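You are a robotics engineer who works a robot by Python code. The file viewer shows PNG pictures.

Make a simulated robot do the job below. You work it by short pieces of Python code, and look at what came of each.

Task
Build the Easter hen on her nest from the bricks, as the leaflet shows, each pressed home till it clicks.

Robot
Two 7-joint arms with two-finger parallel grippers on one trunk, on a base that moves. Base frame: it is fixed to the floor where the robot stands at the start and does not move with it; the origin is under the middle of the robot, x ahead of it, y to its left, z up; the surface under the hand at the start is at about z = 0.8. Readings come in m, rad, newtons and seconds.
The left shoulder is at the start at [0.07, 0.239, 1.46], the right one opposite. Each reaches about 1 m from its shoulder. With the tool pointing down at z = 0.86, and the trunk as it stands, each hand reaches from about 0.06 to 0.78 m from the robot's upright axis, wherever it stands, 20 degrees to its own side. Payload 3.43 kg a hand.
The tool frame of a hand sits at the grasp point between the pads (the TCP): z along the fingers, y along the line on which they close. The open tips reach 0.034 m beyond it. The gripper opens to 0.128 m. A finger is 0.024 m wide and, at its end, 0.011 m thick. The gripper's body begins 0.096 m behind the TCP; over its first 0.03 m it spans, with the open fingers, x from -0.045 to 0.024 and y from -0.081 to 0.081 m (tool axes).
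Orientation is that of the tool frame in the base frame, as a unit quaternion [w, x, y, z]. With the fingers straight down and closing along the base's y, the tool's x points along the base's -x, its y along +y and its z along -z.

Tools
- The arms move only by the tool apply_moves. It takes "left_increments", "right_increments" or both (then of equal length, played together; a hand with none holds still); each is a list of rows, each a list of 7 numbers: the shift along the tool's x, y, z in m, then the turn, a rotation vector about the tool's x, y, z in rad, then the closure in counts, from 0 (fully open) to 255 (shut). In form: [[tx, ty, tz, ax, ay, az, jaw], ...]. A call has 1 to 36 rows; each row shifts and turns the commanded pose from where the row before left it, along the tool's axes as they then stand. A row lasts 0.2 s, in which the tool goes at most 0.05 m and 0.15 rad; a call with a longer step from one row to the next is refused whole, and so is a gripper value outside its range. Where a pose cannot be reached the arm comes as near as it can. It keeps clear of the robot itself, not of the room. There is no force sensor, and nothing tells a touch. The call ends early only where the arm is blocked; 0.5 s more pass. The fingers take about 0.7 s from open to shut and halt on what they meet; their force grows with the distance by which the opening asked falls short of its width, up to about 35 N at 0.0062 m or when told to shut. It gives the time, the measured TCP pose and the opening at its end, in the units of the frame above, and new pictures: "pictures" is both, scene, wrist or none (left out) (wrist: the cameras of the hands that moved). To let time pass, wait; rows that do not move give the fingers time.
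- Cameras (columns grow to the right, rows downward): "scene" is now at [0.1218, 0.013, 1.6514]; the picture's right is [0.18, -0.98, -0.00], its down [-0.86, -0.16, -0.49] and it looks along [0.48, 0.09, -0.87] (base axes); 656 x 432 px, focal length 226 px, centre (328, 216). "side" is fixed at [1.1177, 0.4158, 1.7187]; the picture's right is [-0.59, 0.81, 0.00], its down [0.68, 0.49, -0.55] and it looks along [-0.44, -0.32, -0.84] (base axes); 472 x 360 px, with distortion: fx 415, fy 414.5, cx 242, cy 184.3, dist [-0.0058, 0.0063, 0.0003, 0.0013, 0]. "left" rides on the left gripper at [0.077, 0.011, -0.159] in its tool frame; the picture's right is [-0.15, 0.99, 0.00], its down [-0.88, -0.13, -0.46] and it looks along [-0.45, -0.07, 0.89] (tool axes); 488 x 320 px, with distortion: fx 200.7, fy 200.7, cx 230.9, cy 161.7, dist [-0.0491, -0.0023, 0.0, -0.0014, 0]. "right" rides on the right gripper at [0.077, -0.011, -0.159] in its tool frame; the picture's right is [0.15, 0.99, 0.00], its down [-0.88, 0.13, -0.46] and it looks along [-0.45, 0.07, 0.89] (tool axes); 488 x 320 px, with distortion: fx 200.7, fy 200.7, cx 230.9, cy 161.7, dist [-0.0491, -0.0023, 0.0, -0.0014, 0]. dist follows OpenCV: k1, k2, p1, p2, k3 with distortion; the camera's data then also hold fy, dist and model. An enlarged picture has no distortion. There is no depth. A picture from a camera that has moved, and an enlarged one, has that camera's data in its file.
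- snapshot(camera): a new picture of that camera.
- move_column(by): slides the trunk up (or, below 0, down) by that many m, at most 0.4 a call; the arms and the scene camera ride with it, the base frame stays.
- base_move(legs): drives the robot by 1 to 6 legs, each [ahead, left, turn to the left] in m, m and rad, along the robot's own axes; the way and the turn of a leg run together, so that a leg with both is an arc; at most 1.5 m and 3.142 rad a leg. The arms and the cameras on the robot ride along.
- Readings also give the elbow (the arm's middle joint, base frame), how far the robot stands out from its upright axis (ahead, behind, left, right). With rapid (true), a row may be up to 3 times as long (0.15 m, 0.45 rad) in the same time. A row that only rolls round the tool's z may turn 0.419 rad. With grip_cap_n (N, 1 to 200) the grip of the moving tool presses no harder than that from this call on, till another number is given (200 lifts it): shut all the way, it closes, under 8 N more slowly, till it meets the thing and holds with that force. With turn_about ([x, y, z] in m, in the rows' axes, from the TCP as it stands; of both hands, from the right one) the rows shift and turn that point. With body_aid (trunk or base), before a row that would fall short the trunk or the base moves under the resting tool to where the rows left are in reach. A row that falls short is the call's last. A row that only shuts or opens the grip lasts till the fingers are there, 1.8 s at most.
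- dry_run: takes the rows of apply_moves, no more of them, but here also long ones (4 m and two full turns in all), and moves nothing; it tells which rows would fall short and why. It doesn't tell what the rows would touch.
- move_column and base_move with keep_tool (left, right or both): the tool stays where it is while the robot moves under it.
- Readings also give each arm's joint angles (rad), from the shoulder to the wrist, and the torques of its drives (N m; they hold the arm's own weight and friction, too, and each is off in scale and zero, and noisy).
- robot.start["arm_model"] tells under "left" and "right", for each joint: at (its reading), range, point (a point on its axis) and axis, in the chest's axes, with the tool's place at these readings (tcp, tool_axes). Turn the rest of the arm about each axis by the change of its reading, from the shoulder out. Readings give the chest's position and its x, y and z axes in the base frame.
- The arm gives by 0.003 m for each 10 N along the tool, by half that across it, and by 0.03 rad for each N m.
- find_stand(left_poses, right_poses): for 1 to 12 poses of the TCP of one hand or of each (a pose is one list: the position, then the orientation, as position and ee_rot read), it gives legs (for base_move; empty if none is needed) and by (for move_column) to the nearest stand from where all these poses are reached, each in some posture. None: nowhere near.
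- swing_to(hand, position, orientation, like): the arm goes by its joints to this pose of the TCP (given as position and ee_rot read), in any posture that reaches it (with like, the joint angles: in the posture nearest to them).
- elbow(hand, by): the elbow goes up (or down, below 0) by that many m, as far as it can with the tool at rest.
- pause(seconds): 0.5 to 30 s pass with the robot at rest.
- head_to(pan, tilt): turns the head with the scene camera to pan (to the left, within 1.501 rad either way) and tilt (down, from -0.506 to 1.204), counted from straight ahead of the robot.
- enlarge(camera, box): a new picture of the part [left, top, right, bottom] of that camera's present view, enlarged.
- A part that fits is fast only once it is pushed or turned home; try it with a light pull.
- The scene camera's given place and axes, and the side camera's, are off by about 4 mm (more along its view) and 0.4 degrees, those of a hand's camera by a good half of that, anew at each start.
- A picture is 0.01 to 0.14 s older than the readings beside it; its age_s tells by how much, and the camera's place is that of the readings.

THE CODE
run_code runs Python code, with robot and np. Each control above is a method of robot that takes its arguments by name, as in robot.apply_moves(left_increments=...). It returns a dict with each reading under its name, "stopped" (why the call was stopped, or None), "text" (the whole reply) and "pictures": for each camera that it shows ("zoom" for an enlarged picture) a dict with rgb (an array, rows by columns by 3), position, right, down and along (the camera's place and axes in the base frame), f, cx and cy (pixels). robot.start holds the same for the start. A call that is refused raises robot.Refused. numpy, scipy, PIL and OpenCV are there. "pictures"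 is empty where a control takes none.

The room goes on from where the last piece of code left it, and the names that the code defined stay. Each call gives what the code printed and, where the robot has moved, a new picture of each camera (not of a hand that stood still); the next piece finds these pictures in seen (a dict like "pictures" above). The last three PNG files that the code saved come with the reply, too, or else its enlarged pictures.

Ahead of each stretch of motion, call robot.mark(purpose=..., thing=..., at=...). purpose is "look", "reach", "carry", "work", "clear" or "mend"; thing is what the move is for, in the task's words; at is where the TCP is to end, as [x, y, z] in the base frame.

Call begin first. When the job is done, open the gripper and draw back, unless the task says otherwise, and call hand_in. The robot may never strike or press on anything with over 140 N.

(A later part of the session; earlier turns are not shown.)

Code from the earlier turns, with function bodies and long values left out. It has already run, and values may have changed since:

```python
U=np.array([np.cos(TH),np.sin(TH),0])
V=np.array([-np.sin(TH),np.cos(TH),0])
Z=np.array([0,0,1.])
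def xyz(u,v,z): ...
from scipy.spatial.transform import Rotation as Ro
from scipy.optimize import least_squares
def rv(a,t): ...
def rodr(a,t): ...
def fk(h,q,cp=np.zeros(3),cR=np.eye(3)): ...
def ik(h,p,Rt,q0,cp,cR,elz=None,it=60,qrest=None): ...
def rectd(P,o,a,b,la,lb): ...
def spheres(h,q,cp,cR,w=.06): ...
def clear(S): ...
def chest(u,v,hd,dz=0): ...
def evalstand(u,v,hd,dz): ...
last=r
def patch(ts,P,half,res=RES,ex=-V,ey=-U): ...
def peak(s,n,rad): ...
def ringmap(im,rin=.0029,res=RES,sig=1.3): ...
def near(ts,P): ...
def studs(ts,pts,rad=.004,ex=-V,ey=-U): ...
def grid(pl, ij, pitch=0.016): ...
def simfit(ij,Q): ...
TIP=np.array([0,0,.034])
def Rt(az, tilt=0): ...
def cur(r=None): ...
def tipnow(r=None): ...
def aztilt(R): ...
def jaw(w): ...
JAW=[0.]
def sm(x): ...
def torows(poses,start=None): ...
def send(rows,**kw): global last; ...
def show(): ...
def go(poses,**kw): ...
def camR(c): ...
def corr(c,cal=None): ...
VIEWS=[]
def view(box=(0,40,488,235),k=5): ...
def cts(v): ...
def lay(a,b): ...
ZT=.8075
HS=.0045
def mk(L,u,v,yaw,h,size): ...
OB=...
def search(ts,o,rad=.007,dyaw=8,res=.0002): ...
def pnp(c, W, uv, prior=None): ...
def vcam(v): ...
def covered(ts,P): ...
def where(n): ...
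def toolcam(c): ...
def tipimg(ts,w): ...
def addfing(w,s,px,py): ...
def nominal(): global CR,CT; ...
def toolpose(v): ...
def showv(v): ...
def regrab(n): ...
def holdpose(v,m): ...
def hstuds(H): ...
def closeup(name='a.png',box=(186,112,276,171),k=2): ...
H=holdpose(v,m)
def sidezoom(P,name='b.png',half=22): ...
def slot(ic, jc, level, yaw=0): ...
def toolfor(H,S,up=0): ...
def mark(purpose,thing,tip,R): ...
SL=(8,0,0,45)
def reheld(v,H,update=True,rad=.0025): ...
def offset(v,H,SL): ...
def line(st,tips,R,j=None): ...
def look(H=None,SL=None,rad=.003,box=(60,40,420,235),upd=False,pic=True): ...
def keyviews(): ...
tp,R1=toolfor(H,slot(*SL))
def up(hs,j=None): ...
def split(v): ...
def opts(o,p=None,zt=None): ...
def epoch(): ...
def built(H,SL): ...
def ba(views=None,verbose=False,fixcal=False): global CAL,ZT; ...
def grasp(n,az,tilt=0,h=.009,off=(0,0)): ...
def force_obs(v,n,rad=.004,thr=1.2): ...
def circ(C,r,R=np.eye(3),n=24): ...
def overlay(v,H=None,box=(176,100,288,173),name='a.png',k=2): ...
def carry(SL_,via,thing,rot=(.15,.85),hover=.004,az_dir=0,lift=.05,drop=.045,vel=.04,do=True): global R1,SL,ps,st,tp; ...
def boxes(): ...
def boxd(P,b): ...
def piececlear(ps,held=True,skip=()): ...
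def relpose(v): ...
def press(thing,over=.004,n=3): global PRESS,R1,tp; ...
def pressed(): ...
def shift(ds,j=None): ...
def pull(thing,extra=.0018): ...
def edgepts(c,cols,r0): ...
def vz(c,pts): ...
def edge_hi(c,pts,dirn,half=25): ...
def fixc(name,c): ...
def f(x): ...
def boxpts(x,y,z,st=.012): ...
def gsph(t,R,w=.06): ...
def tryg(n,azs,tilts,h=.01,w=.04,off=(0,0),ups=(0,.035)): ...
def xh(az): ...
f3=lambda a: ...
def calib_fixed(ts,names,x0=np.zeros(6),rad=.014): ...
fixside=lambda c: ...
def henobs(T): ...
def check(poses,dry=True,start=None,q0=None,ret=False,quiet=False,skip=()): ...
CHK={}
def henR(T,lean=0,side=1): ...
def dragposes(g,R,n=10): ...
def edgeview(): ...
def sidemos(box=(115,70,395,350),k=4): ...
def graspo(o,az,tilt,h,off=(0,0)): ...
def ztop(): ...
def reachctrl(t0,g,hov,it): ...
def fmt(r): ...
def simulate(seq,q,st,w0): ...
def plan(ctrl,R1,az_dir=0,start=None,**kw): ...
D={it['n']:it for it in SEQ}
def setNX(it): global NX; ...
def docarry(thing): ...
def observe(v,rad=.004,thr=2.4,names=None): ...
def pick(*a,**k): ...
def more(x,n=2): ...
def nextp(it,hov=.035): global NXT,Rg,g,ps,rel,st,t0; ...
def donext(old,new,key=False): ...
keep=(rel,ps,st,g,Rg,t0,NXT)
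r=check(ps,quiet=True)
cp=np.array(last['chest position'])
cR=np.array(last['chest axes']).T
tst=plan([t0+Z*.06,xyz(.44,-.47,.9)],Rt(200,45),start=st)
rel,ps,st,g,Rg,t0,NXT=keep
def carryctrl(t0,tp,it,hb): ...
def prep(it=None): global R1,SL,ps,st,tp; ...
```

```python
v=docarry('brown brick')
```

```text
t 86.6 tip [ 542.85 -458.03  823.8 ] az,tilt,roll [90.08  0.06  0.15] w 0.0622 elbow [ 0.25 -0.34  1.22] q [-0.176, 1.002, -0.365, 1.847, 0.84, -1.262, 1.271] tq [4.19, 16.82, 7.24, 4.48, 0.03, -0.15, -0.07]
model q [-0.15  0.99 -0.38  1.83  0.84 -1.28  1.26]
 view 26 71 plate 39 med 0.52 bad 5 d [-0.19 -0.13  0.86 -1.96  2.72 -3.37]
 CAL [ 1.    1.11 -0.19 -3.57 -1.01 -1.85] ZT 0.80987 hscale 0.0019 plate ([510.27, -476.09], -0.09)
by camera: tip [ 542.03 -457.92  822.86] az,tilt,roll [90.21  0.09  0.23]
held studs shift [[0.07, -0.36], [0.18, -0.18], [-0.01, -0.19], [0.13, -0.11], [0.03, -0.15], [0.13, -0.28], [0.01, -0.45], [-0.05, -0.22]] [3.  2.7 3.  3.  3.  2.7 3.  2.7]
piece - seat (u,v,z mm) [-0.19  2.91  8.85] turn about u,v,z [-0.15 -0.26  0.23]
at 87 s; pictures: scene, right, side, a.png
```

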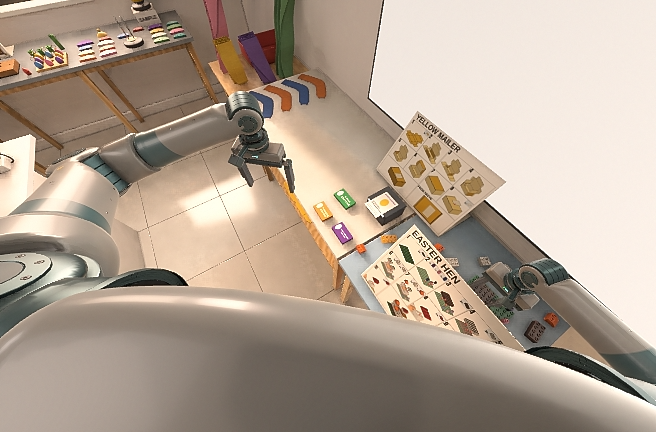

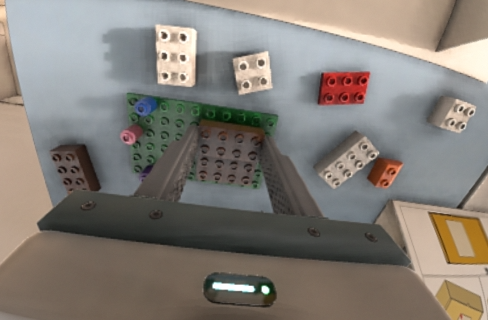

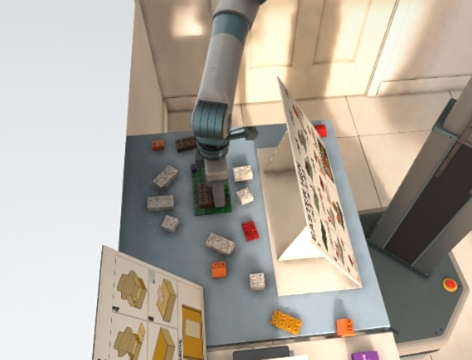

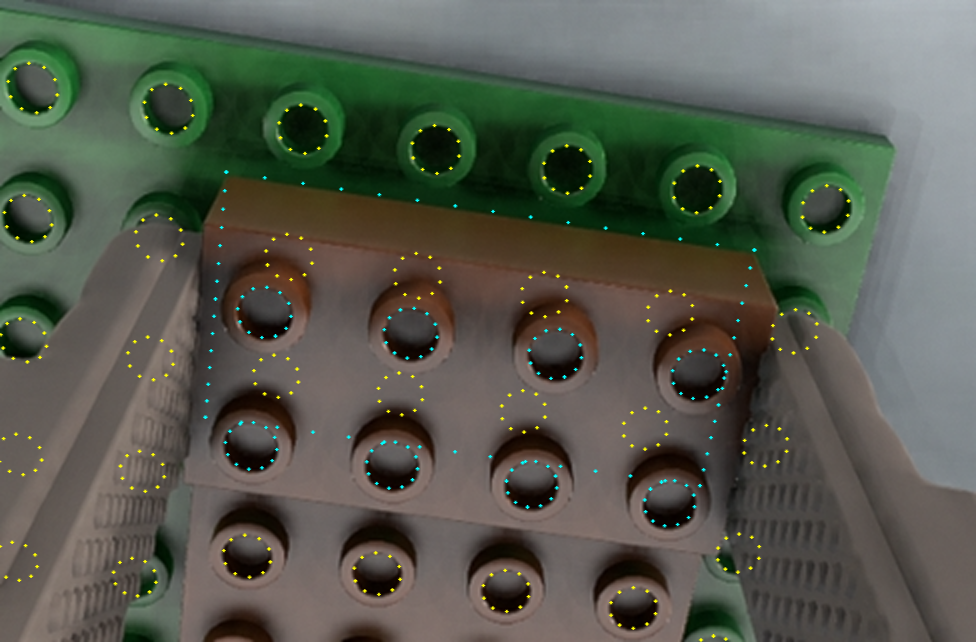

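```python
nominal();CALFIX=np.array([1.05,1.05,-.25,-3.15,-1.35,-1.65])*1e-3;CAL=CALFIX.copy()
def ba(views=None,verbose=False):
    global ZT
    views=[v for v in (views or keyviews()) if v['obs']];names=sorted({o[0] for v in views for o in v['obs']});ni={n:i for i,n in enumerate(names)}
    ob=[(k,)+o for k,v in enumerate(views) for o in v['obs']];vi=np.array([o[0] for o in ob]);oi=np.array([ni[o[1]] for o in ob])
    L=np.array([OB[o[1]]['L'][o[2]] for o in ob]);hz=np.array([OB[o[1]]['hz'][o[2]] for o in ob]);xy=np.array([o[3:5] for o in ob])
    RV=np.array([camR(v['raw'][0]) for v in views]);PV=np.array([v['raw'][0]['position'] for v in views])
    no=len(names);x0=np.r_[np.concatenate([OB[n]['p'] for n in names]),np.concatenate([v.get('d',np.zeros(6)) for v in views])]
    P0=np.array([OB[n]['p0'] for n in names])
    def f(x,parts=False):
        op=x[:3*no].reshape(-1,3);vd=x[3*no:].reshape(-1,6);k=CAL+vd
        Rc=RV@Ro.from_rotvec(k[:,3:]).as_matrix();Pc=PV+np.einsum('nij,nj->ni',RV,k[:,:3])
        o=op[oi];c,s=np.cos(o[:,2]),np.sin(o[:,2]);W=np.c_[o[:,0]+c*L[:,0]-s*L[:,1],o[:,1]+s*L[:,0]+c*L[:,1],ZT+hz]
        X=np.einsum('ni,nij->nj',W-Pc[vi],Rc[vi]);E=(X[:,:2]/X[:,2:]-xy)/.0004
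        if parts:return E
        nrm=np.linalg.norm(E,axis=1,keepdims=True)+1e-9;E=E*np.sqrt(np.log1p(nrm**2/2)*2)/nrm
        return np.r_[E.ravel(),(vd/np.r_[[.0006]*3,[.0015]*3]).ravel(),((op-P0)/[.01,.01,.2]).ravel()]
    s=least_squares(f,x0,x_scale=1e-3,max_nfev=15);x=s.x
    for n,p in zip(names,x[:3*no].reshape(-1,3)):OB[n]['p']=p.copy();OB[n]['seen']=True
    E=np.linalg.norm(f(x,True),axis=1)
    for k,(v,d) in enumerate(zip(views,x[3*no:].reshape(-1,6))):
        v['d']=d.copy();v['err']=E[vi==k]
    v=views[-1];print(' view',v['id'],len(v['err']),'plate',sum(o[0]=='plate' for o in v['obs']),'med',np.median(v['err']).round(2),'bad',(v['err']>3).sum(),'d',(v['d']*1000).round(2),'plate',where('plate'))
ZT=.80982;ba();reheld(v,H,True);offset(v,H,SL)
def press(thing,over=.004,n=4):
    global tp,R1,PRESS
    v=VIEWS[-1];tp,R1=toolfor(H,slot(*SL));st=toolpose(v);e=st[0]+st[1]@TIP-tp;h0=e[2]
    hs=([max(h0-.001,.007)] if np.linalg.norm(e[:2])>.0012 else [])+[min(h0-.001,.0062),.004,.001]+list(-over*np.sin(np.linspace(0,np.pi/2,n+1)[1:]))
    z=R1[:,2];C=.5*np.eye(3)+.5*np.outer(z,z);d=C@Z;d/=d[2]
    mark('work',thing,tp,R1);send(line(st,[tp+(Z*h if h>0 else d*h) for h in hs],R1));show();PRESS=dict(over=over,d=d)
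    return pressed()
d=press('brown brick',over=.0105)
```

```text
view 26 71 plate 39 med 0.51 bad 5 d [-0.28 -0.13  0.97 -2.38  2.92 -3.42] plate ([510.2, -476.05], -0.1)
held studs shift [[0.04, -0.21], [0.14, -0.01], [-0.05, -0.02], [0.11, 0.04], [-0.01, -0.0], [0.15, -0.18], [-0.04, -0.3], [-0.09, -0.04]] [3.  2.7 3.  3.  3.  2.8 3.  2.7]
piece - seat (u,v,z mm) [-0.12  2.65  8.84] turn about u,v,z [-0.17 -0.27  0.11]
t 88.3 tip [ 542.83 -461.03  814.5 ] az,tilt,roll [89.87 -0.12 -0.3 ] w 0.0622 elbow [ 0.25 -0.33  1.21] q [-0.15, 0.979, -0.38, 1.803, 0.836, -1.267, 1.244] tq [2.01, 10.55, 2.54, 0.51, -0.23, 1.25, -0.1]
loose 28 tip [ 542.2  -461.23  813.74] [89.86 -0.09 -0.41] med px 0.2
plate 37 tip [ 542.17 -461.04  813.84] [90.1  -0.13 -0.23] med px 0.26
held studs shift [[0.02, -0.07], [0.01, -0.04], [-0.07, -0.03], [0.01, 0.02], [-0.04, -0.06], [0.05, -0.05], [-0.07, -0.08], [-0.1, 0.02]] [2.9 2.7 3.  2.9 3.1 2.7 3.1 2.7]
PRESSED piece - seat [-0.01 -0.3  -0.11] turn [ 0.07  0.2  -0.  ]
at 88 s; pictures: scene, right, side, a.png
```

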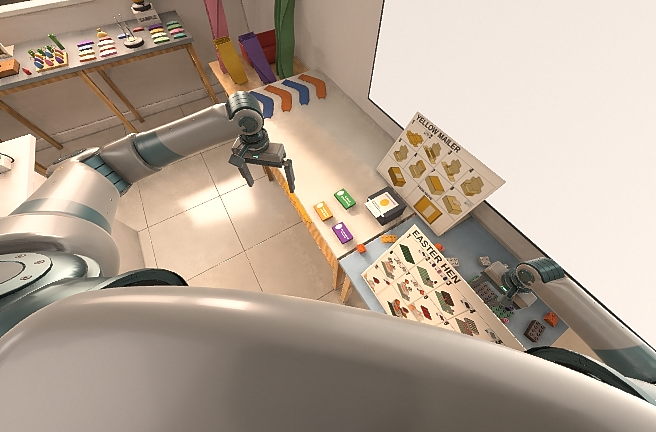

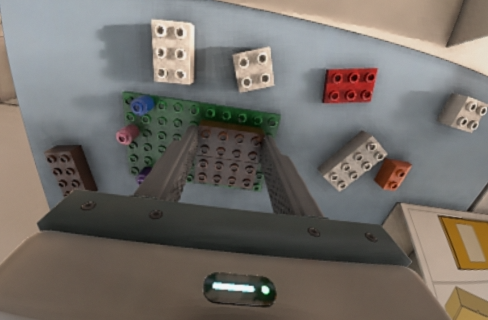

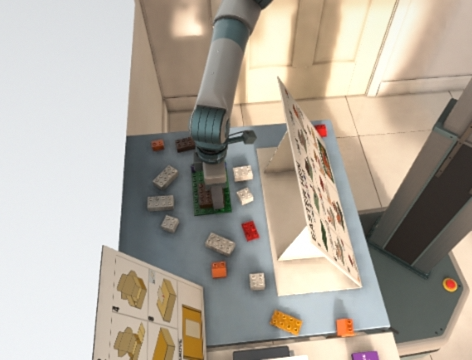

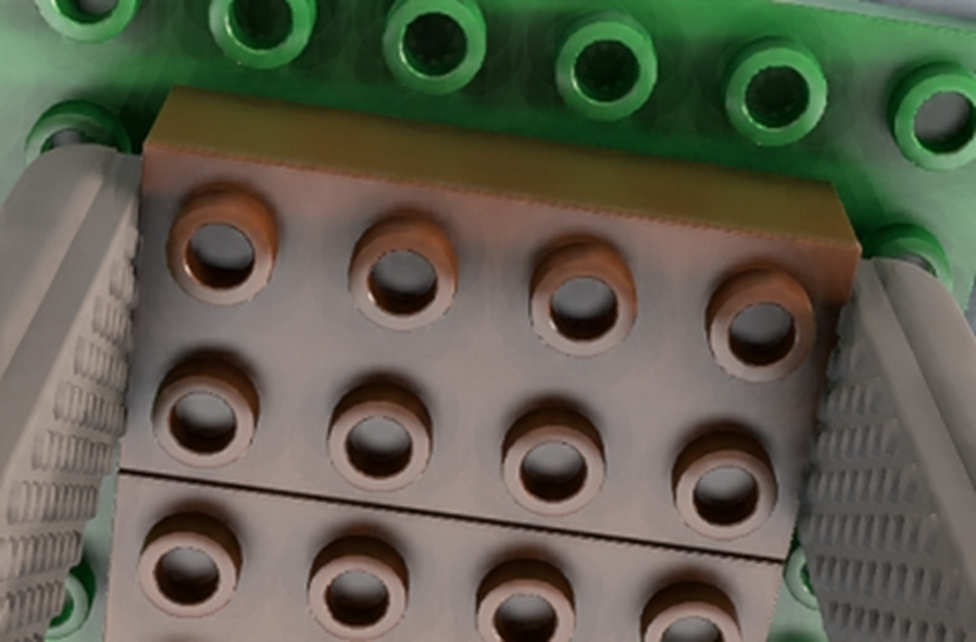

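```python
def holds(): 
    z=PRESS['dz'];return abs(z['plate'])<.5 and z.get('loose',0)>.35
pull('brown brick',.0022);ok=nextp(D['brB'])
if holds() and ok: v=donext('brown brick','brown brick')
```

```text
t 89.3 tip [ 542.98 -459.59  815.1 ] az,tilt,roll [89.97 -0.16 -0.2 ] w 0.0622 elbow [ 0.25 -0.34  1.21] q [-0.159, 0.986, -0.375, 1.817, 0.841, -1.267, 1.253] tq [4.8, 17.57, 7.35, 4.82, -0.14, -0.09, -0.01]
loose 28 tip [ 542.88 -460.88  815.38] [89.86 -0.31 -0.2 ] med px 0.17
plate 38 tip [ 542.16 -461.03  813.84] [90.11 -0.05 -0.21] med px 0.3
held studs shift [[0.03, -0.07], [0.04, -0.02], [-0.03, -0.01], [0.03, 0.04], [-0.03, -0.08], [0.07, -0.08], [-0.02, -0.12], [-0.08, 0.05]] [2.9 2.7 3.1 2.9 3.1 2.8 3.2 2.8]
PULL: hand rose (mm) against {'loose': np.float64(1.65), 'plate': np.float64(-0.0)}
rows 17 ok  mg 0.62 q6 0.67 step 0.18 {} elb [ 0.21 -0.4   1.38] q [-0.4  1.4 -0.6  1.6  1.3 -0.7 -0.7]
near (mm,row): {('fing', 'plate'): (3.6, 0.0), ('fing', 'built brC_g19'): (4.9, 1.25), ('fing', 'built brA_g25'): (3.9, 0.0), ('fing', 'brB'): (7.0, 17.75)}
every row is in reach
t 93.9 tip [ 362.75 -528.9   841.8 ] az,tilt,roll [189.36   0.15   0.31] w 0.0775 elbow [ 0.21 -0.4   1.38] q [-0.38, 1.456, -0.555, 1.634, 1.316, -0.654, -0.716] tq [3.76, 21.56, 6.24, -0.26, -0.17, -0.19, -0.03]
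model q [-0.37  1.44 -0.55  1.63  1.31 -0.67 -0.72]
brB [3.1 3.2 3.6 3.5 3.6 3.6 3.7 3.8] [[0.8, 0.5], [0.8, 0.4], [0.7, 0.5], [0.7, 0.5], [0.7, 0.5], [0.7, 0.4], [0.6, 0.5], [0.6, 0.5]]
 view 29 25 plate 12 med 0.3 bad 1 d [-0.31 -0.59 -0.19  0.44 -0.08  1.5 ] plate ([510.32, -476.01], -0.31)
by camera: tip [ 362.25 -528.95  842.11] az,tilt,roll [189.37   0.17   0.3 ]
brB ([363.02, -529.64], 99.49)
at 94 s; pictures: scene, right, side, a.png
```

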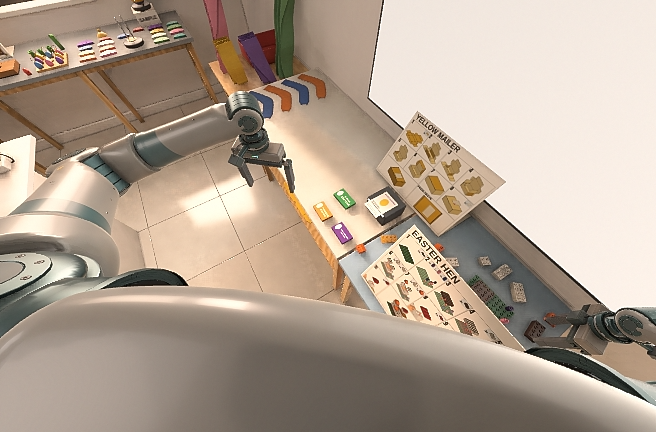

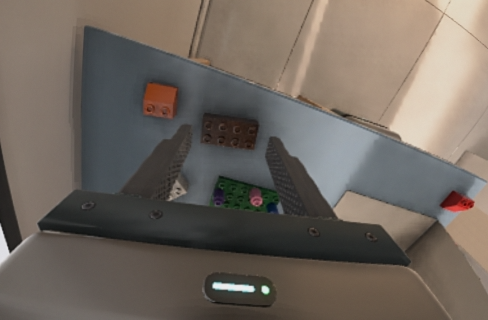

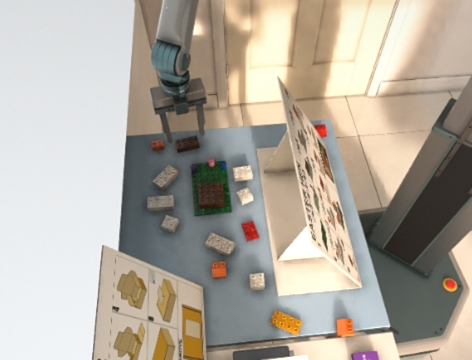

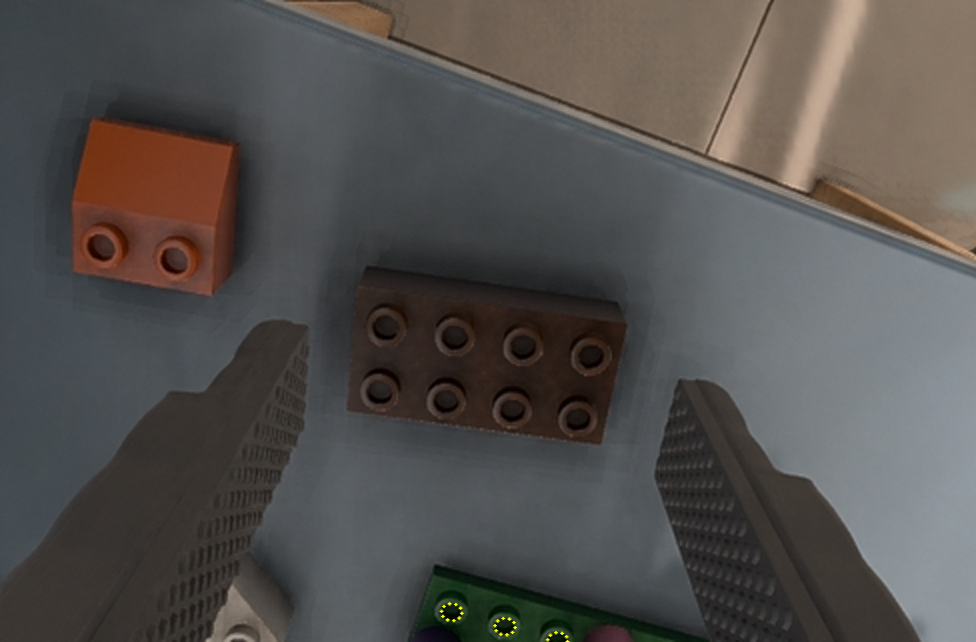

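```python
def docarry(thing):
    qm=CHK['q'];mark('carry',thing,tp,R1);send(torows(ps,st));show();print('model q',qm.round(2))
    v=look(H,SL,pic=False,rad=.004,box=(30,30,450,235),upd=False);v['key']=False;overlay(v,H);return v
def gripok(w): return abs(last['right_width']-(w-.0018))<.001 and abs(H['t'][1])<.0005
NX['aoff']=(-.0025,0)
v=pick('brown brick',w=.076)
if gripok(.064) and prep(): v=docarry('brown brick')
```

```text
ok  mg 0.77 q6 0.65 step 0.03 {} elb [ 0.21 -0.38  1.34] q [-0.3  1.3 -0.6  1.5  1.3 -0.7 -0.8]
near (mm,row): {('fing', 'brB'): (6.0, 4.0)}
t 96.2 tip [ 364.49 -529.95  807.2 ] az,tilt,roll [189.62   0.     0.  ] w 0.0622 elbow [ 0.21 -0.38  1.34] q [-0.326, 1.349, -0.56, 1.552, 1.262, -0.693, -0.763] tq [2.38, 22.11, 5.73, 0.56, -0.07, -0.14, -0.03]
wanted [ 363.02 -529.64  806.92]
before ([363.02, -529.64], 99.49)
brB_g30 [3.  3.4 3.8 3.5 3.9 3.9 3.8 4.1] [[1.1, 0.2], [1.0, 0.2], [1.0, 0.3], [0.9, 0.3], [1.0, 0.4], [0.9, 0.4], [1.1, 0.5], [0.9, 0.5]]
 view 30 13 plate 3 med 0.28 bad 0 d [-0.36 -0.81  0.52  1.12 -0.35  0.12] plate ([510.32, -476.09], -0.4)
by camera: tip [ 363.41 -529.96  807.71] az,tilt,roll [189.44  -0.06  -0.03]
in hand: bottom centre [ 0.3  -0.01 42.79] yaw rel 90.01
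after ([363.11, -530.03], 99.43)
rows 10 ok  mg 0.65 q6 0.67 step 0.14 {} elb [ 0.23 -0.38  1.28] q [-0.2  1.2 -0.5  1.8  1.  -1.  -0.3]
to [179.6  -0.1  -0. ] [ 492.1 -476.   823.6]
near (mm,row): {('piece', 'built brC_g19'): (2.5, 9.0), ('piece', 'built brA_g25'): (2.5, 9.0), ('fing', 'built brC_g19'): (6.2, 9.0), ('fing', 'built brA_g25'): (6.2, 9.0), ('piece', 'plate'): (5.0, 9.0)}
every row is in reach
t 98.8 tip [ 492.71 -476.57  823.7 ] az,tilt,roll [179.92   0.19  -0.45] w 0.0622 elbow [ 0.23 -0.38  1.29] q [-0.166, 1.201, -0.546, 1.812, 0.948, -1.021, -0.251] tq [4.15, 19.15, 7.03, 3.38, -0.17, -0.03, -0.02]
model q [-0.16  1.19 -0.54  1.8   0.96 -1.05 -0.26]
 view 31 66 plate 44 med 0.78 bad 4 d [-0.3   0.14  0.14 -0.59 -2.45  0.02] plate ([510.2, -476.0], -0.29)
by camera: tip [ 492.39 -476.68  823.24] az,tilt,roll [179.75   0.19  -0.47]
held studs shift [[0.06, 0.01], [0.1, 0.05], [0.05, 0.05], [0.06, 0.04], [0.04, 0.0], [0.04, 0.01], [-0.0, -0.1], [-0.01, -0.01]] [3.4 3.3 3.9 3.8 4.2 4.4 3.9 4.1]
piece - seat (u,v,z mm) [-2.08 -0.85  9.12] turn about u,v,z [-0.44 -0.25  0.04]
at 99 s; pictures: scene, right, side, b.png, a.png
```

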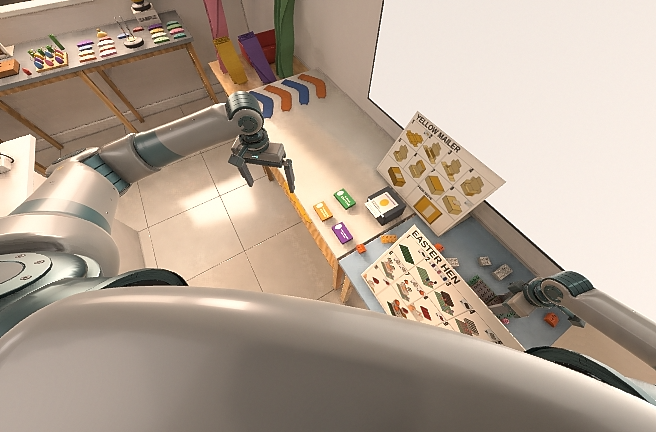

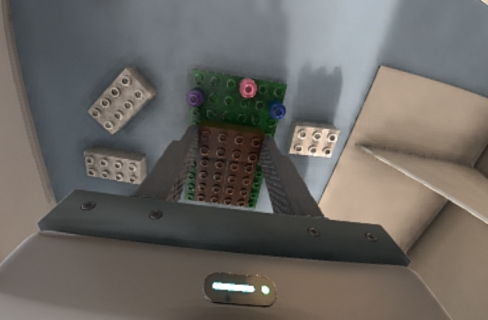

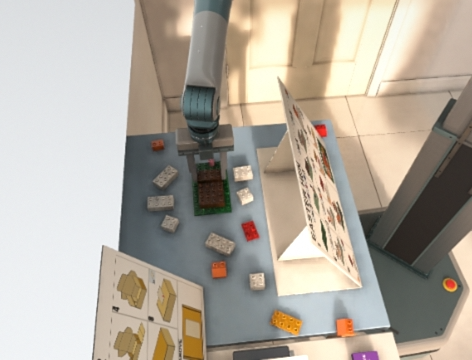

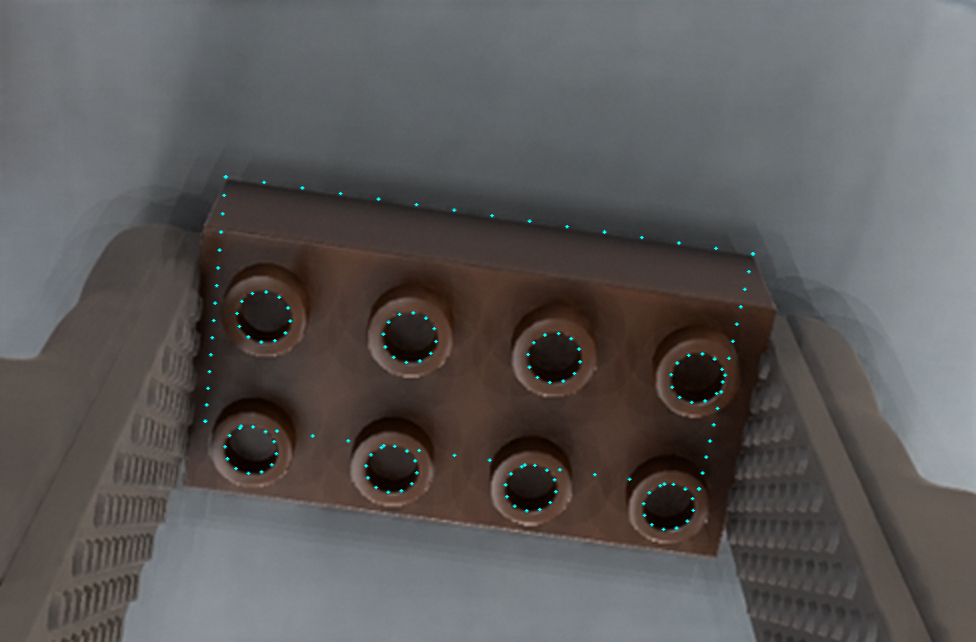

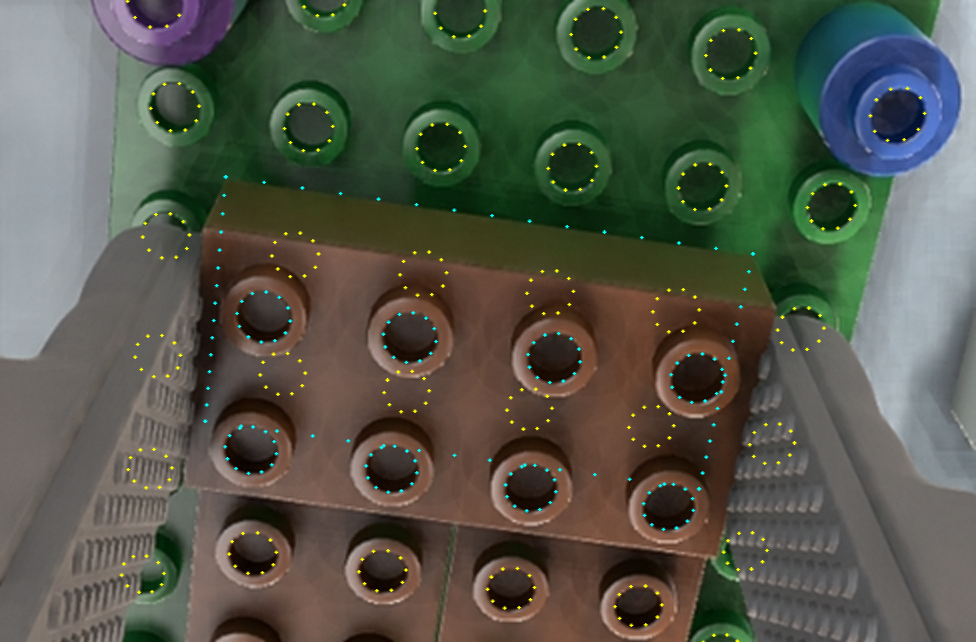

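```python
d=press('brown brick',over=.0105)
if abs(d[2])<.6:
    pull('brown brick',.002);ok=nextp(D['wB'])
```

```text
t 100.5 tip [ 495.31 -475.97  815.9 ] az,tilt,roll [179.71  -0.4   -0.09] w 0.0622 elbow [ 0.23 -0.37  1.27] q [-0.14, 1.169, -0.56, 1.775, 0.946, -1.037, -0.276] tq [1.73, 12.61, 2.69, -0.75, -0.48, 0.87, -0.11]
loose 22 tip [ 494.59 -475.03  813.8 ] [179.72  -0.35  -0.12] med px 0.1
plate 42 tip [ 494.8  -475.93  813.62] [179.72  -0.14  -0.18] med px 0.38
held studs shift [[0.13, -0.01], [0.07, 0.06], [0.04, 0.03], [0.07, 0.08], [0.07, 0.02], [0.07, 0.05], [0.06, -0.07], [0.07, 0.03]] [3.1 3.4 4.  3.9 4.5 4.3 4.5 4.6]
PRESSED piece - seat [ 0.28 -0.05 -0.49] turn [-0.14  0.08  0.01]
t 101.5 tip [ 496.08 -474.8   816.1 ] az,tilt,roll [179.82  -0.13   0.3 ] w 0.0622 elbow [ 0.23 -0.37  1.28] q [-0.147, 1.178, -0.559, 1.789, 0.951, -1.037, -0.267] tq [4.41, 19.97, 7.42, 3.56, -0.16, -0.04, -0.03]
loose 22 tip [ 494.9  -474.72  815.36] [179.75  -0.28   0.26] med px 0.11
plate 41 tip [ 494.8  -475.91  813.61] [179.73  -0.11  -0.16] med px 0.39
held studs shift [[0.11, 0.01], [0.06, 0.06], [0.04, 0.02], [0.05, 0.06], [0.06, 0.02], [0.05, 0.04], [0.05, -0.08], [0.06, 0.02]] [3.2 3.3 3.9 3.8 4.5 4.2 4.4 4.6]
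PULL: hand rose (mm) against {'loose': np.float64(1.57), 'plate': np.float64(-0.01)}
rows 16 ok  mg 0.65 q6 1.04 step 0.12 {'pane': (28, 379)} elb [ 0.29 -0.37  1.2 ] q [ 0.   0.9 -0.3  1.6  0.8 -1.3  1.1]
near (mm,row): {('fing', 'plate'): (3.8, 0.0), ('fing', 'built brC_g19'): (4.7, 0.0), ('fing', 'built brA_g25'): (6.0, 1.25), ('fing', 'built brB_g30'): (3.1, 1.25), ('fing', 'wA'): (6.8, 17.0), ('fing', 'w22B'): (5.3, 17.0), ('fing', 'wB'): (9.0, 17.0)}
every row is in reach
at 101 s; pictures: scene, right, side, a.png
```

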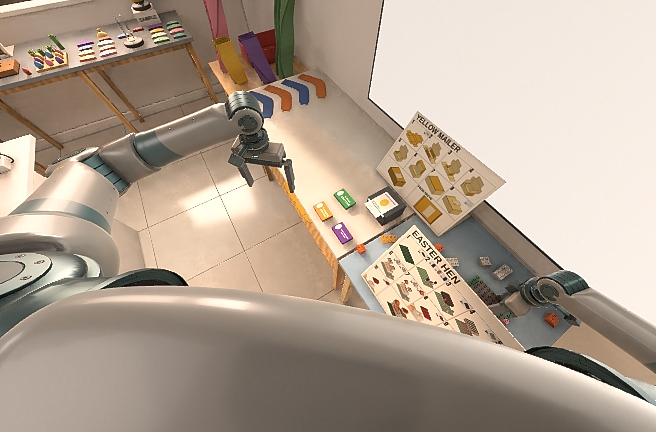

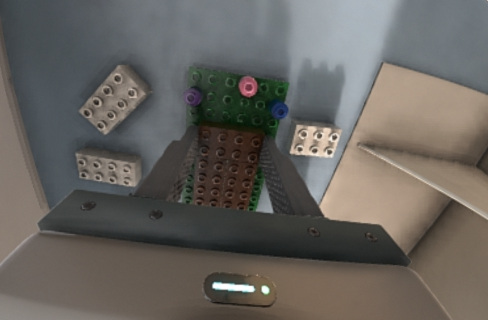

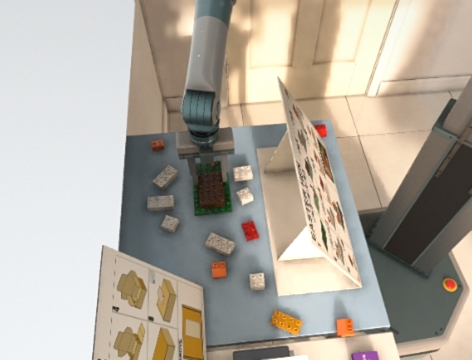

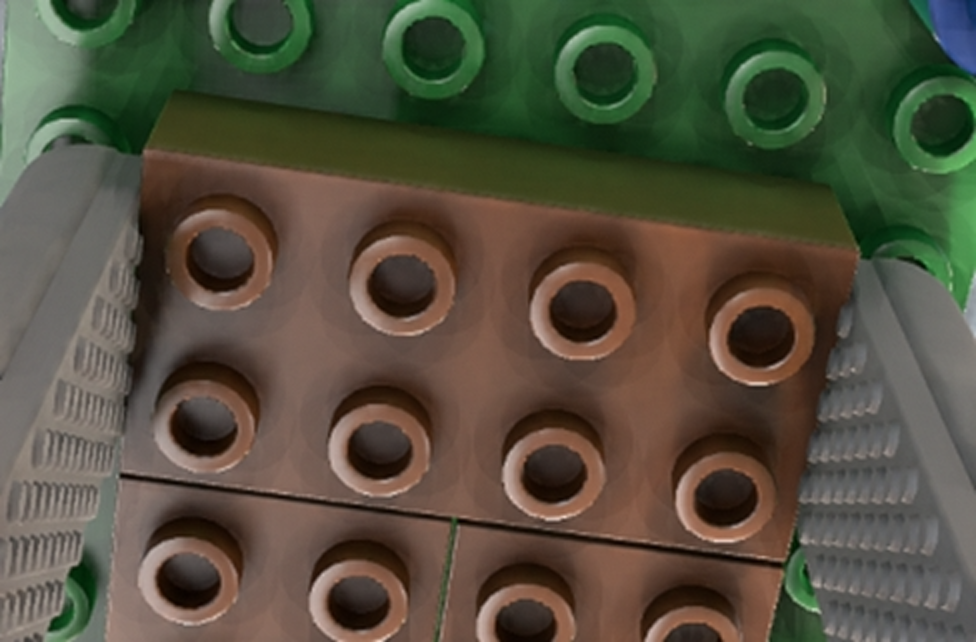

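```python
assert holds() and ok
v=donext('brown brick','white 2x4 brick')
```

```text
t 105.8 tip [ 546.58 -606.97  844.7 ] az,tilt,roll [87.06  7.6  -0.01] w 0.0504 elbow [ 0.29 -0.36  1.2 ] q [0.03, 0.946, -0.281, 1.56, 0.815, -1.297, 1.058] tq [7.9, 18.41, 7.72, 4.28, -0.29, 0.03, -0.06]
model q [ 0.04  0.94 -0.3   1.55  0.81 -1.29  1.06]
wB [4.1 4.1 4.  4.1 4.  4.  4.  4.1] [[0.0, -1.6], [-0.1, -1.6], [0.1, -1.5], [-0.0, -1.4], [0.1, -1.4], [-0.0, -1.4], [0.1, -1.3], [-0.0, -1.3]]
 view 34 36 plate 10 med 0.32 bad 1 d [ 0.18 -1.06  0.46  0.39 -0.24  0.14] plate ([510.19, -475.13], -0.29)
by camera: tip [ 546.89 -606.68  843.71] az,tilt,roll [87.    7.51  0.05]
wB ([547.2, -606.32], 87.23)
at 106 s; pictures: scene, right, side, a.png
```

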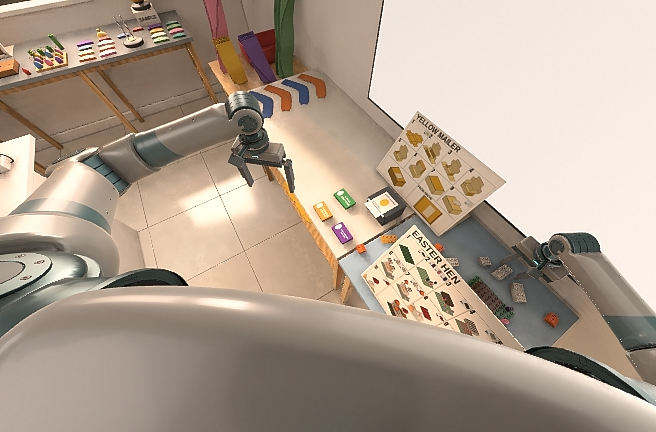

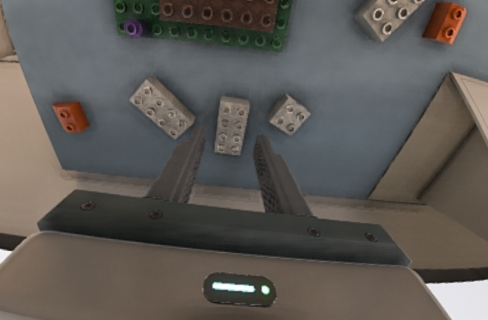

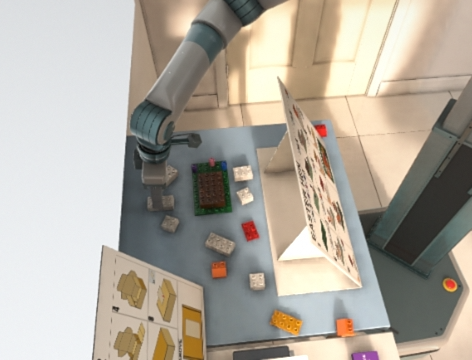

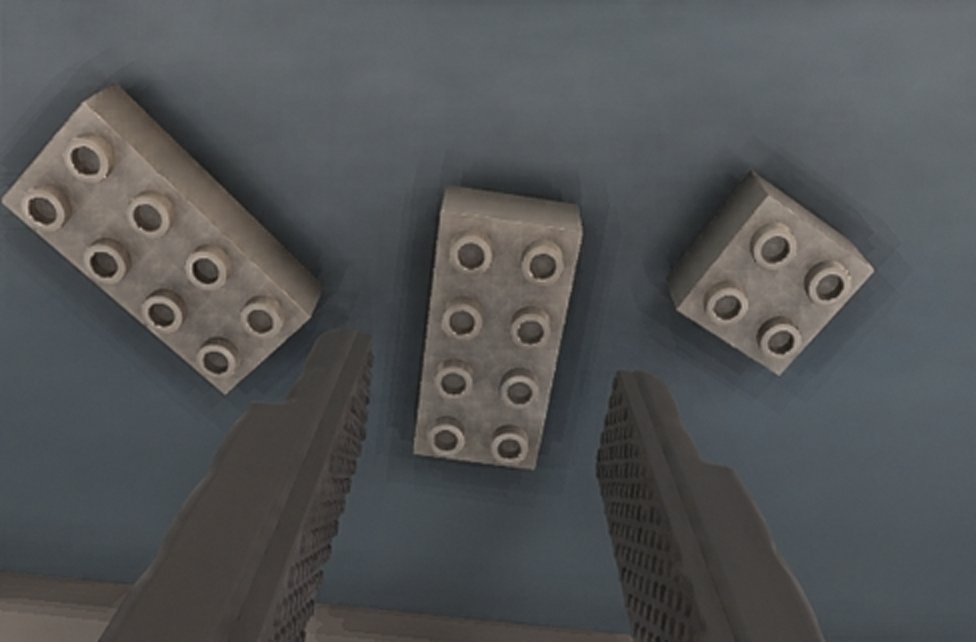

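```python
NX['off']=(-.0013,0)
v=pick('white 2x4 brick',w=.043)
if gripok(.032) and prep(): v=docarry('white 2x4 brick')
```

```text
ok  mg 0.71 q6 1.24 step 0.03 {'pane': (26, 379), 'paneB': (32, 379)} elb [ 0.31 -0.36  1.18] q [ 0.1  0.9 -0.3  1.5  0.8 -1.2  1. ]
near (mm,row): {('fing', 'wB'): (5.5, 4.0), ('fing', 'w22B'): (8.9, 3.5)}
t 108.1 tip [ 546.94 -607.34  807.34] az,tilt,roll [87.58  8.12  0.2 ] w 0.0305 elbow [ 0.3  -0.36  1.18] q [0.04, 0.895, -0.309, 1.471, 0.773, -1.227, 1.016] tq [7.51, 17.56, 7.41, 4.63, -0.14, -0.04, -0.03]
wanted [ 547.14 -607.62  807.92]
before ([547.2, -606.32], 87.23)
wB_g35 [4.1 4.2 3.4 3.5 3.3 3.5 4.  4.1] [[0.8, -0.7], [0.7, -0.8], [0.6, -0.6], [0.5, -0.7], [0.5, -0.4], [0.5, -0.5], [0.5, -0.3], [0.3, -0.4]]
 view 35 35 plate 9 med 0.33 bad 0 d [-0.67 -0.51  0.92  0.3  -1.1  -0.64] plate ([510.36, -474.97], -0.3)
by camera: tip [ 546.77 -607.    806.65] az,tilt,roll [87.48  8.11  0.15]
in hand: bottom centre [ 1.75 -0.01 41.56] yaw rel -0.16
after ([546.81, -606.34], 87.63)
rows 18 ok  mg 0.59 q6 0.87 step 0.12 {'pane': (27, 379), 'paneB': (36, 379)} elb [ 0.21 -0.37  1.31] q [-0.3  1.3 -0.5  1.9  1.  -0.9 -0.2]
to [179.5   8.1   0.2] [ 511.1 -459.   841.7]
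near (mm,row): {('piece', 'built brC_g19'): (5.0, 17.0), ('piece', 'built brA_g25'): (5.0, 17.0), ('piece', 'built brB_g30'): (5.0, 17.0)}
every row is in reach
t 112.3 tip [ 512.63 -460.72  843.34] az,tilt,roll [179.34   8.11   0.3 ] w 0.0305 elbow [ 0.21 -0.37  1.31] q [-0.278, 1.264, -0.485, 1.887, 0.993, -0.852, -0.223] tq [3.42, 18.51, 6.92, 3.31, -0.16, -0.02, -0.02]
model q [-0.26  1.25 -0.49  1.88  1.   -0.87 -0.24]
 view 36 50 plate 30 med 0.8 bad 1 d [ 0.17 -0.71  1.3  -0.7   0.12  0.65] plate ([510.01, -475.06], -0.31)
by camera: tip [ 511.79 -459.9   841.88] az,tilt,roll [179.34   8.15   0.19]
held studs shift [[0.0, -0.06], [0.03, -0.02], [-0.07, -0.03], [-0.07, -0.06], [-0.04, -0.01], [-0.03, -0.07], [0.04, 0.1], [0.02, 0.08]] [4.9 4.6 4.8 4.2 4.4 4.  4.7 4.6]
piece - seat (u,v,z mm) [ 1.03 -0.82  9.64] turn about u,v,z [ 0.04 -0.04 -0.2 ]
at 112 s; pictures: scene, right, side, b.png, a.png
```

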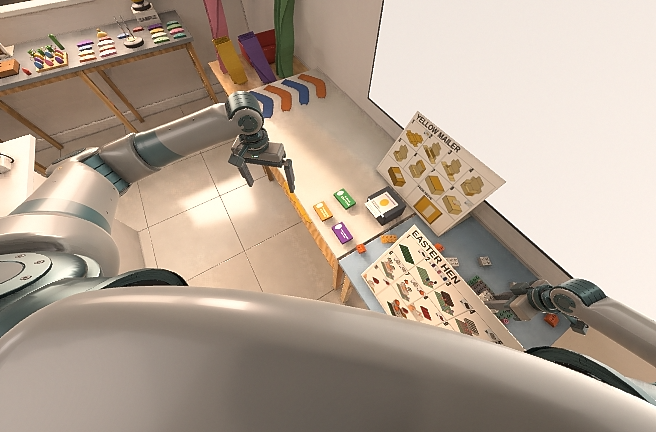

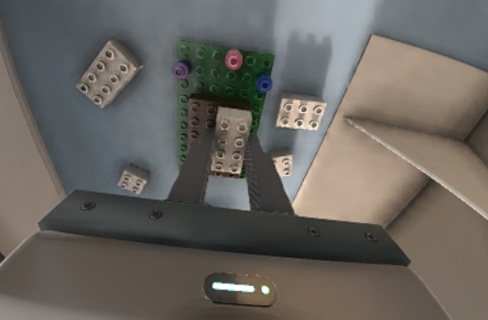

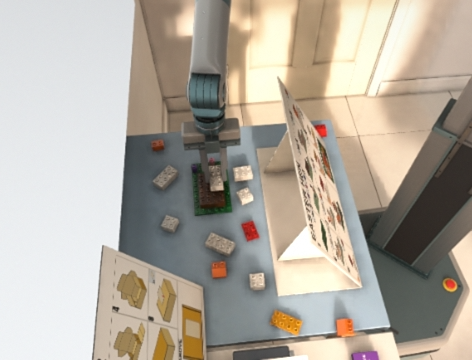

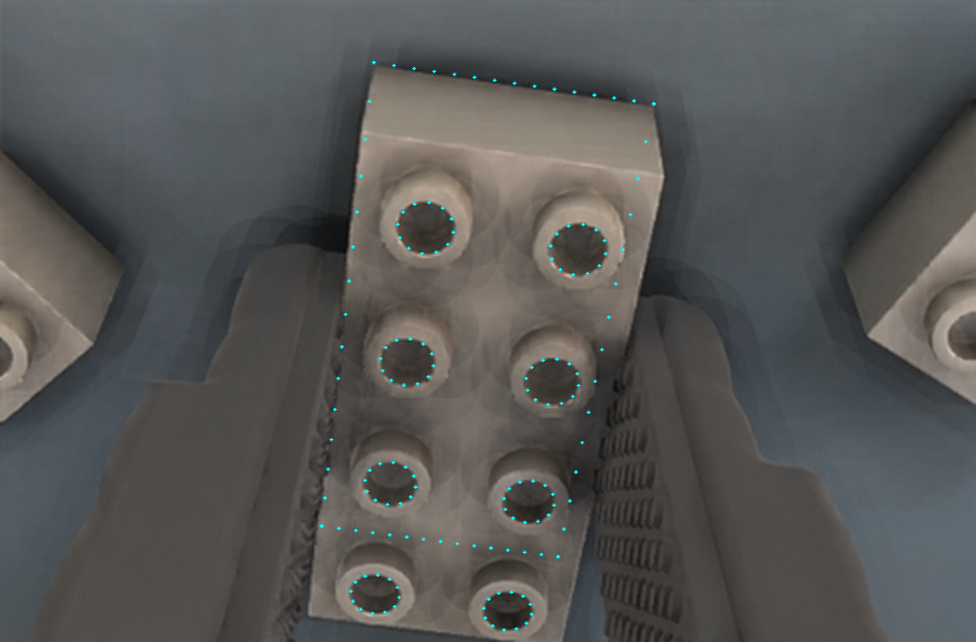

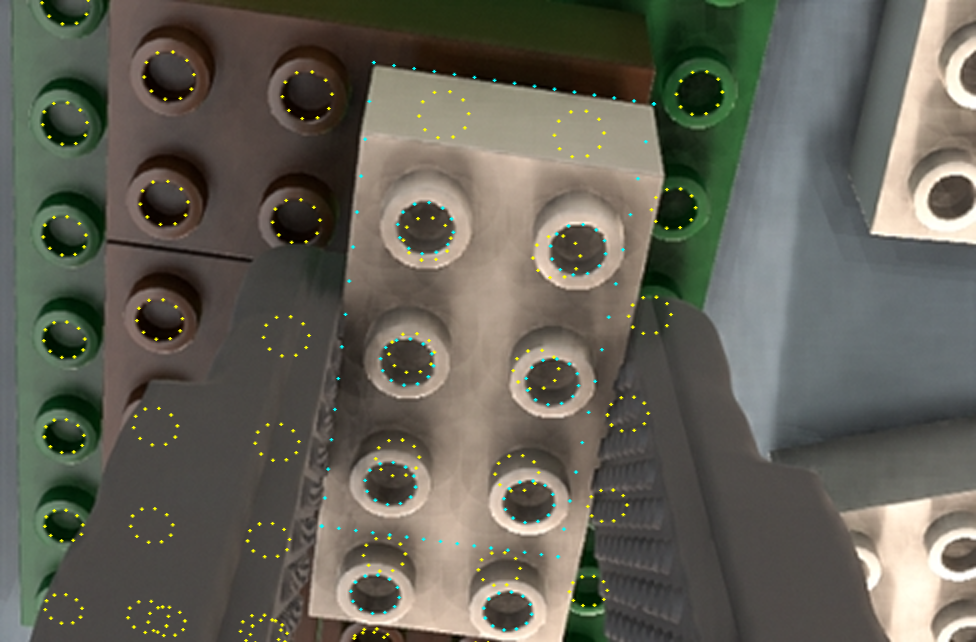

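```python
d=press('white 2x4 brick',over=.0105)
if abs(d[2])<.6:
    pull('white 2x4 brick',.002);ok=nextp(D['wA'])
```

```text
t 114.1 tip [ 512.29 -457.65  833.03] az,tilt,roll [179.45   7.96   0.23] w 0.0305 elbow [ 0.21 -0.37  1.3 ] q [-0.262, 1.236, -0.497, 1.857, 0.986, -0.857, -0.248] tq [-0.04, 11.98, 1.89, -0.03, -0.21, 0.69, -0.07]
loose 19 tip [ 511.15 -458.51  832.11] [179.5    7.96   0.02] med px 0.09
plate 34 tip [ 511.16 -459.05  831.84] [179.47   8.1   -0.01] med px 0.28
held studs shift [[-0.0, -0.05], [-0.01, -0.01], [-0.08, -0.01], [-0.06, -0.05], [-0.03, 0.01], [-0.01, -0.06], [-0.01, 0.03], [-0.01, 0.03]] [5.  4.7 4.9 4.5 4.7 4.1 4.9 4.8]
PRESSED piece - seat [ 0.4  0.  -0.4] turn [-0.16  0.01 -0.06]
t 115.2 tip [ 510.94 -457.49  834.83] az,tilt,roll [179.45   7.96   0.23] w 0.0305 elbow [ 0.21 -0.37  1.31] q [-0.274, 1.248, -0.494, 1.871, 0.983, -0.85, -0.232] tq [3.75, 19.69, 7.17, 3.59, -0.09, -0.01, -0.05]
loose 20 tip [ 510.73 -458.88  833.78] [179.45   8.03   0.13] med px 0.07
plate 30 tip [ 511.14 -459.04  831.84] [179.49   8.21   0.05] med px 0.26
held studs shift [[0.01, -0.04], [-0.02, 0.0], [-0.07, 0.02], [-0.06, -0.02], [-0.04, -0.0], [-0.01, -0.06], [-0.01, 0.04], [-0.01, 0.03]] [5.  4.7 4.8 4.3 4.7 4.  5.  4.9]
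PULL: hand rose (mm) against {'loose': np.float64(1.68), 'plate': np.float64(-0.0)}
rows 21 ok  mg 0.54 q6 0.85 step 0.16 {'pane': (29, 114), 'paneB': (35, 639)} elb [ 0.27 -0.33  1.18] q [-0.1  0.9 -0.1  1.6  0.6 -1.4  1.7]
near (mm,row): {('fing', 'built brC_g19'): (3.1, 0.0), ('fing', 'built brA_g25'): (4.6, 0.0), ('fing', 'built brB_g30'): (1.4, 0.0), ('fing', 'built wB_g35'): (3.4, 1.25), ('fing', 'wA'): (8.0, 22.0)}
every row is in reach
at 115 s; pictures: scene, right, side, a.png
```

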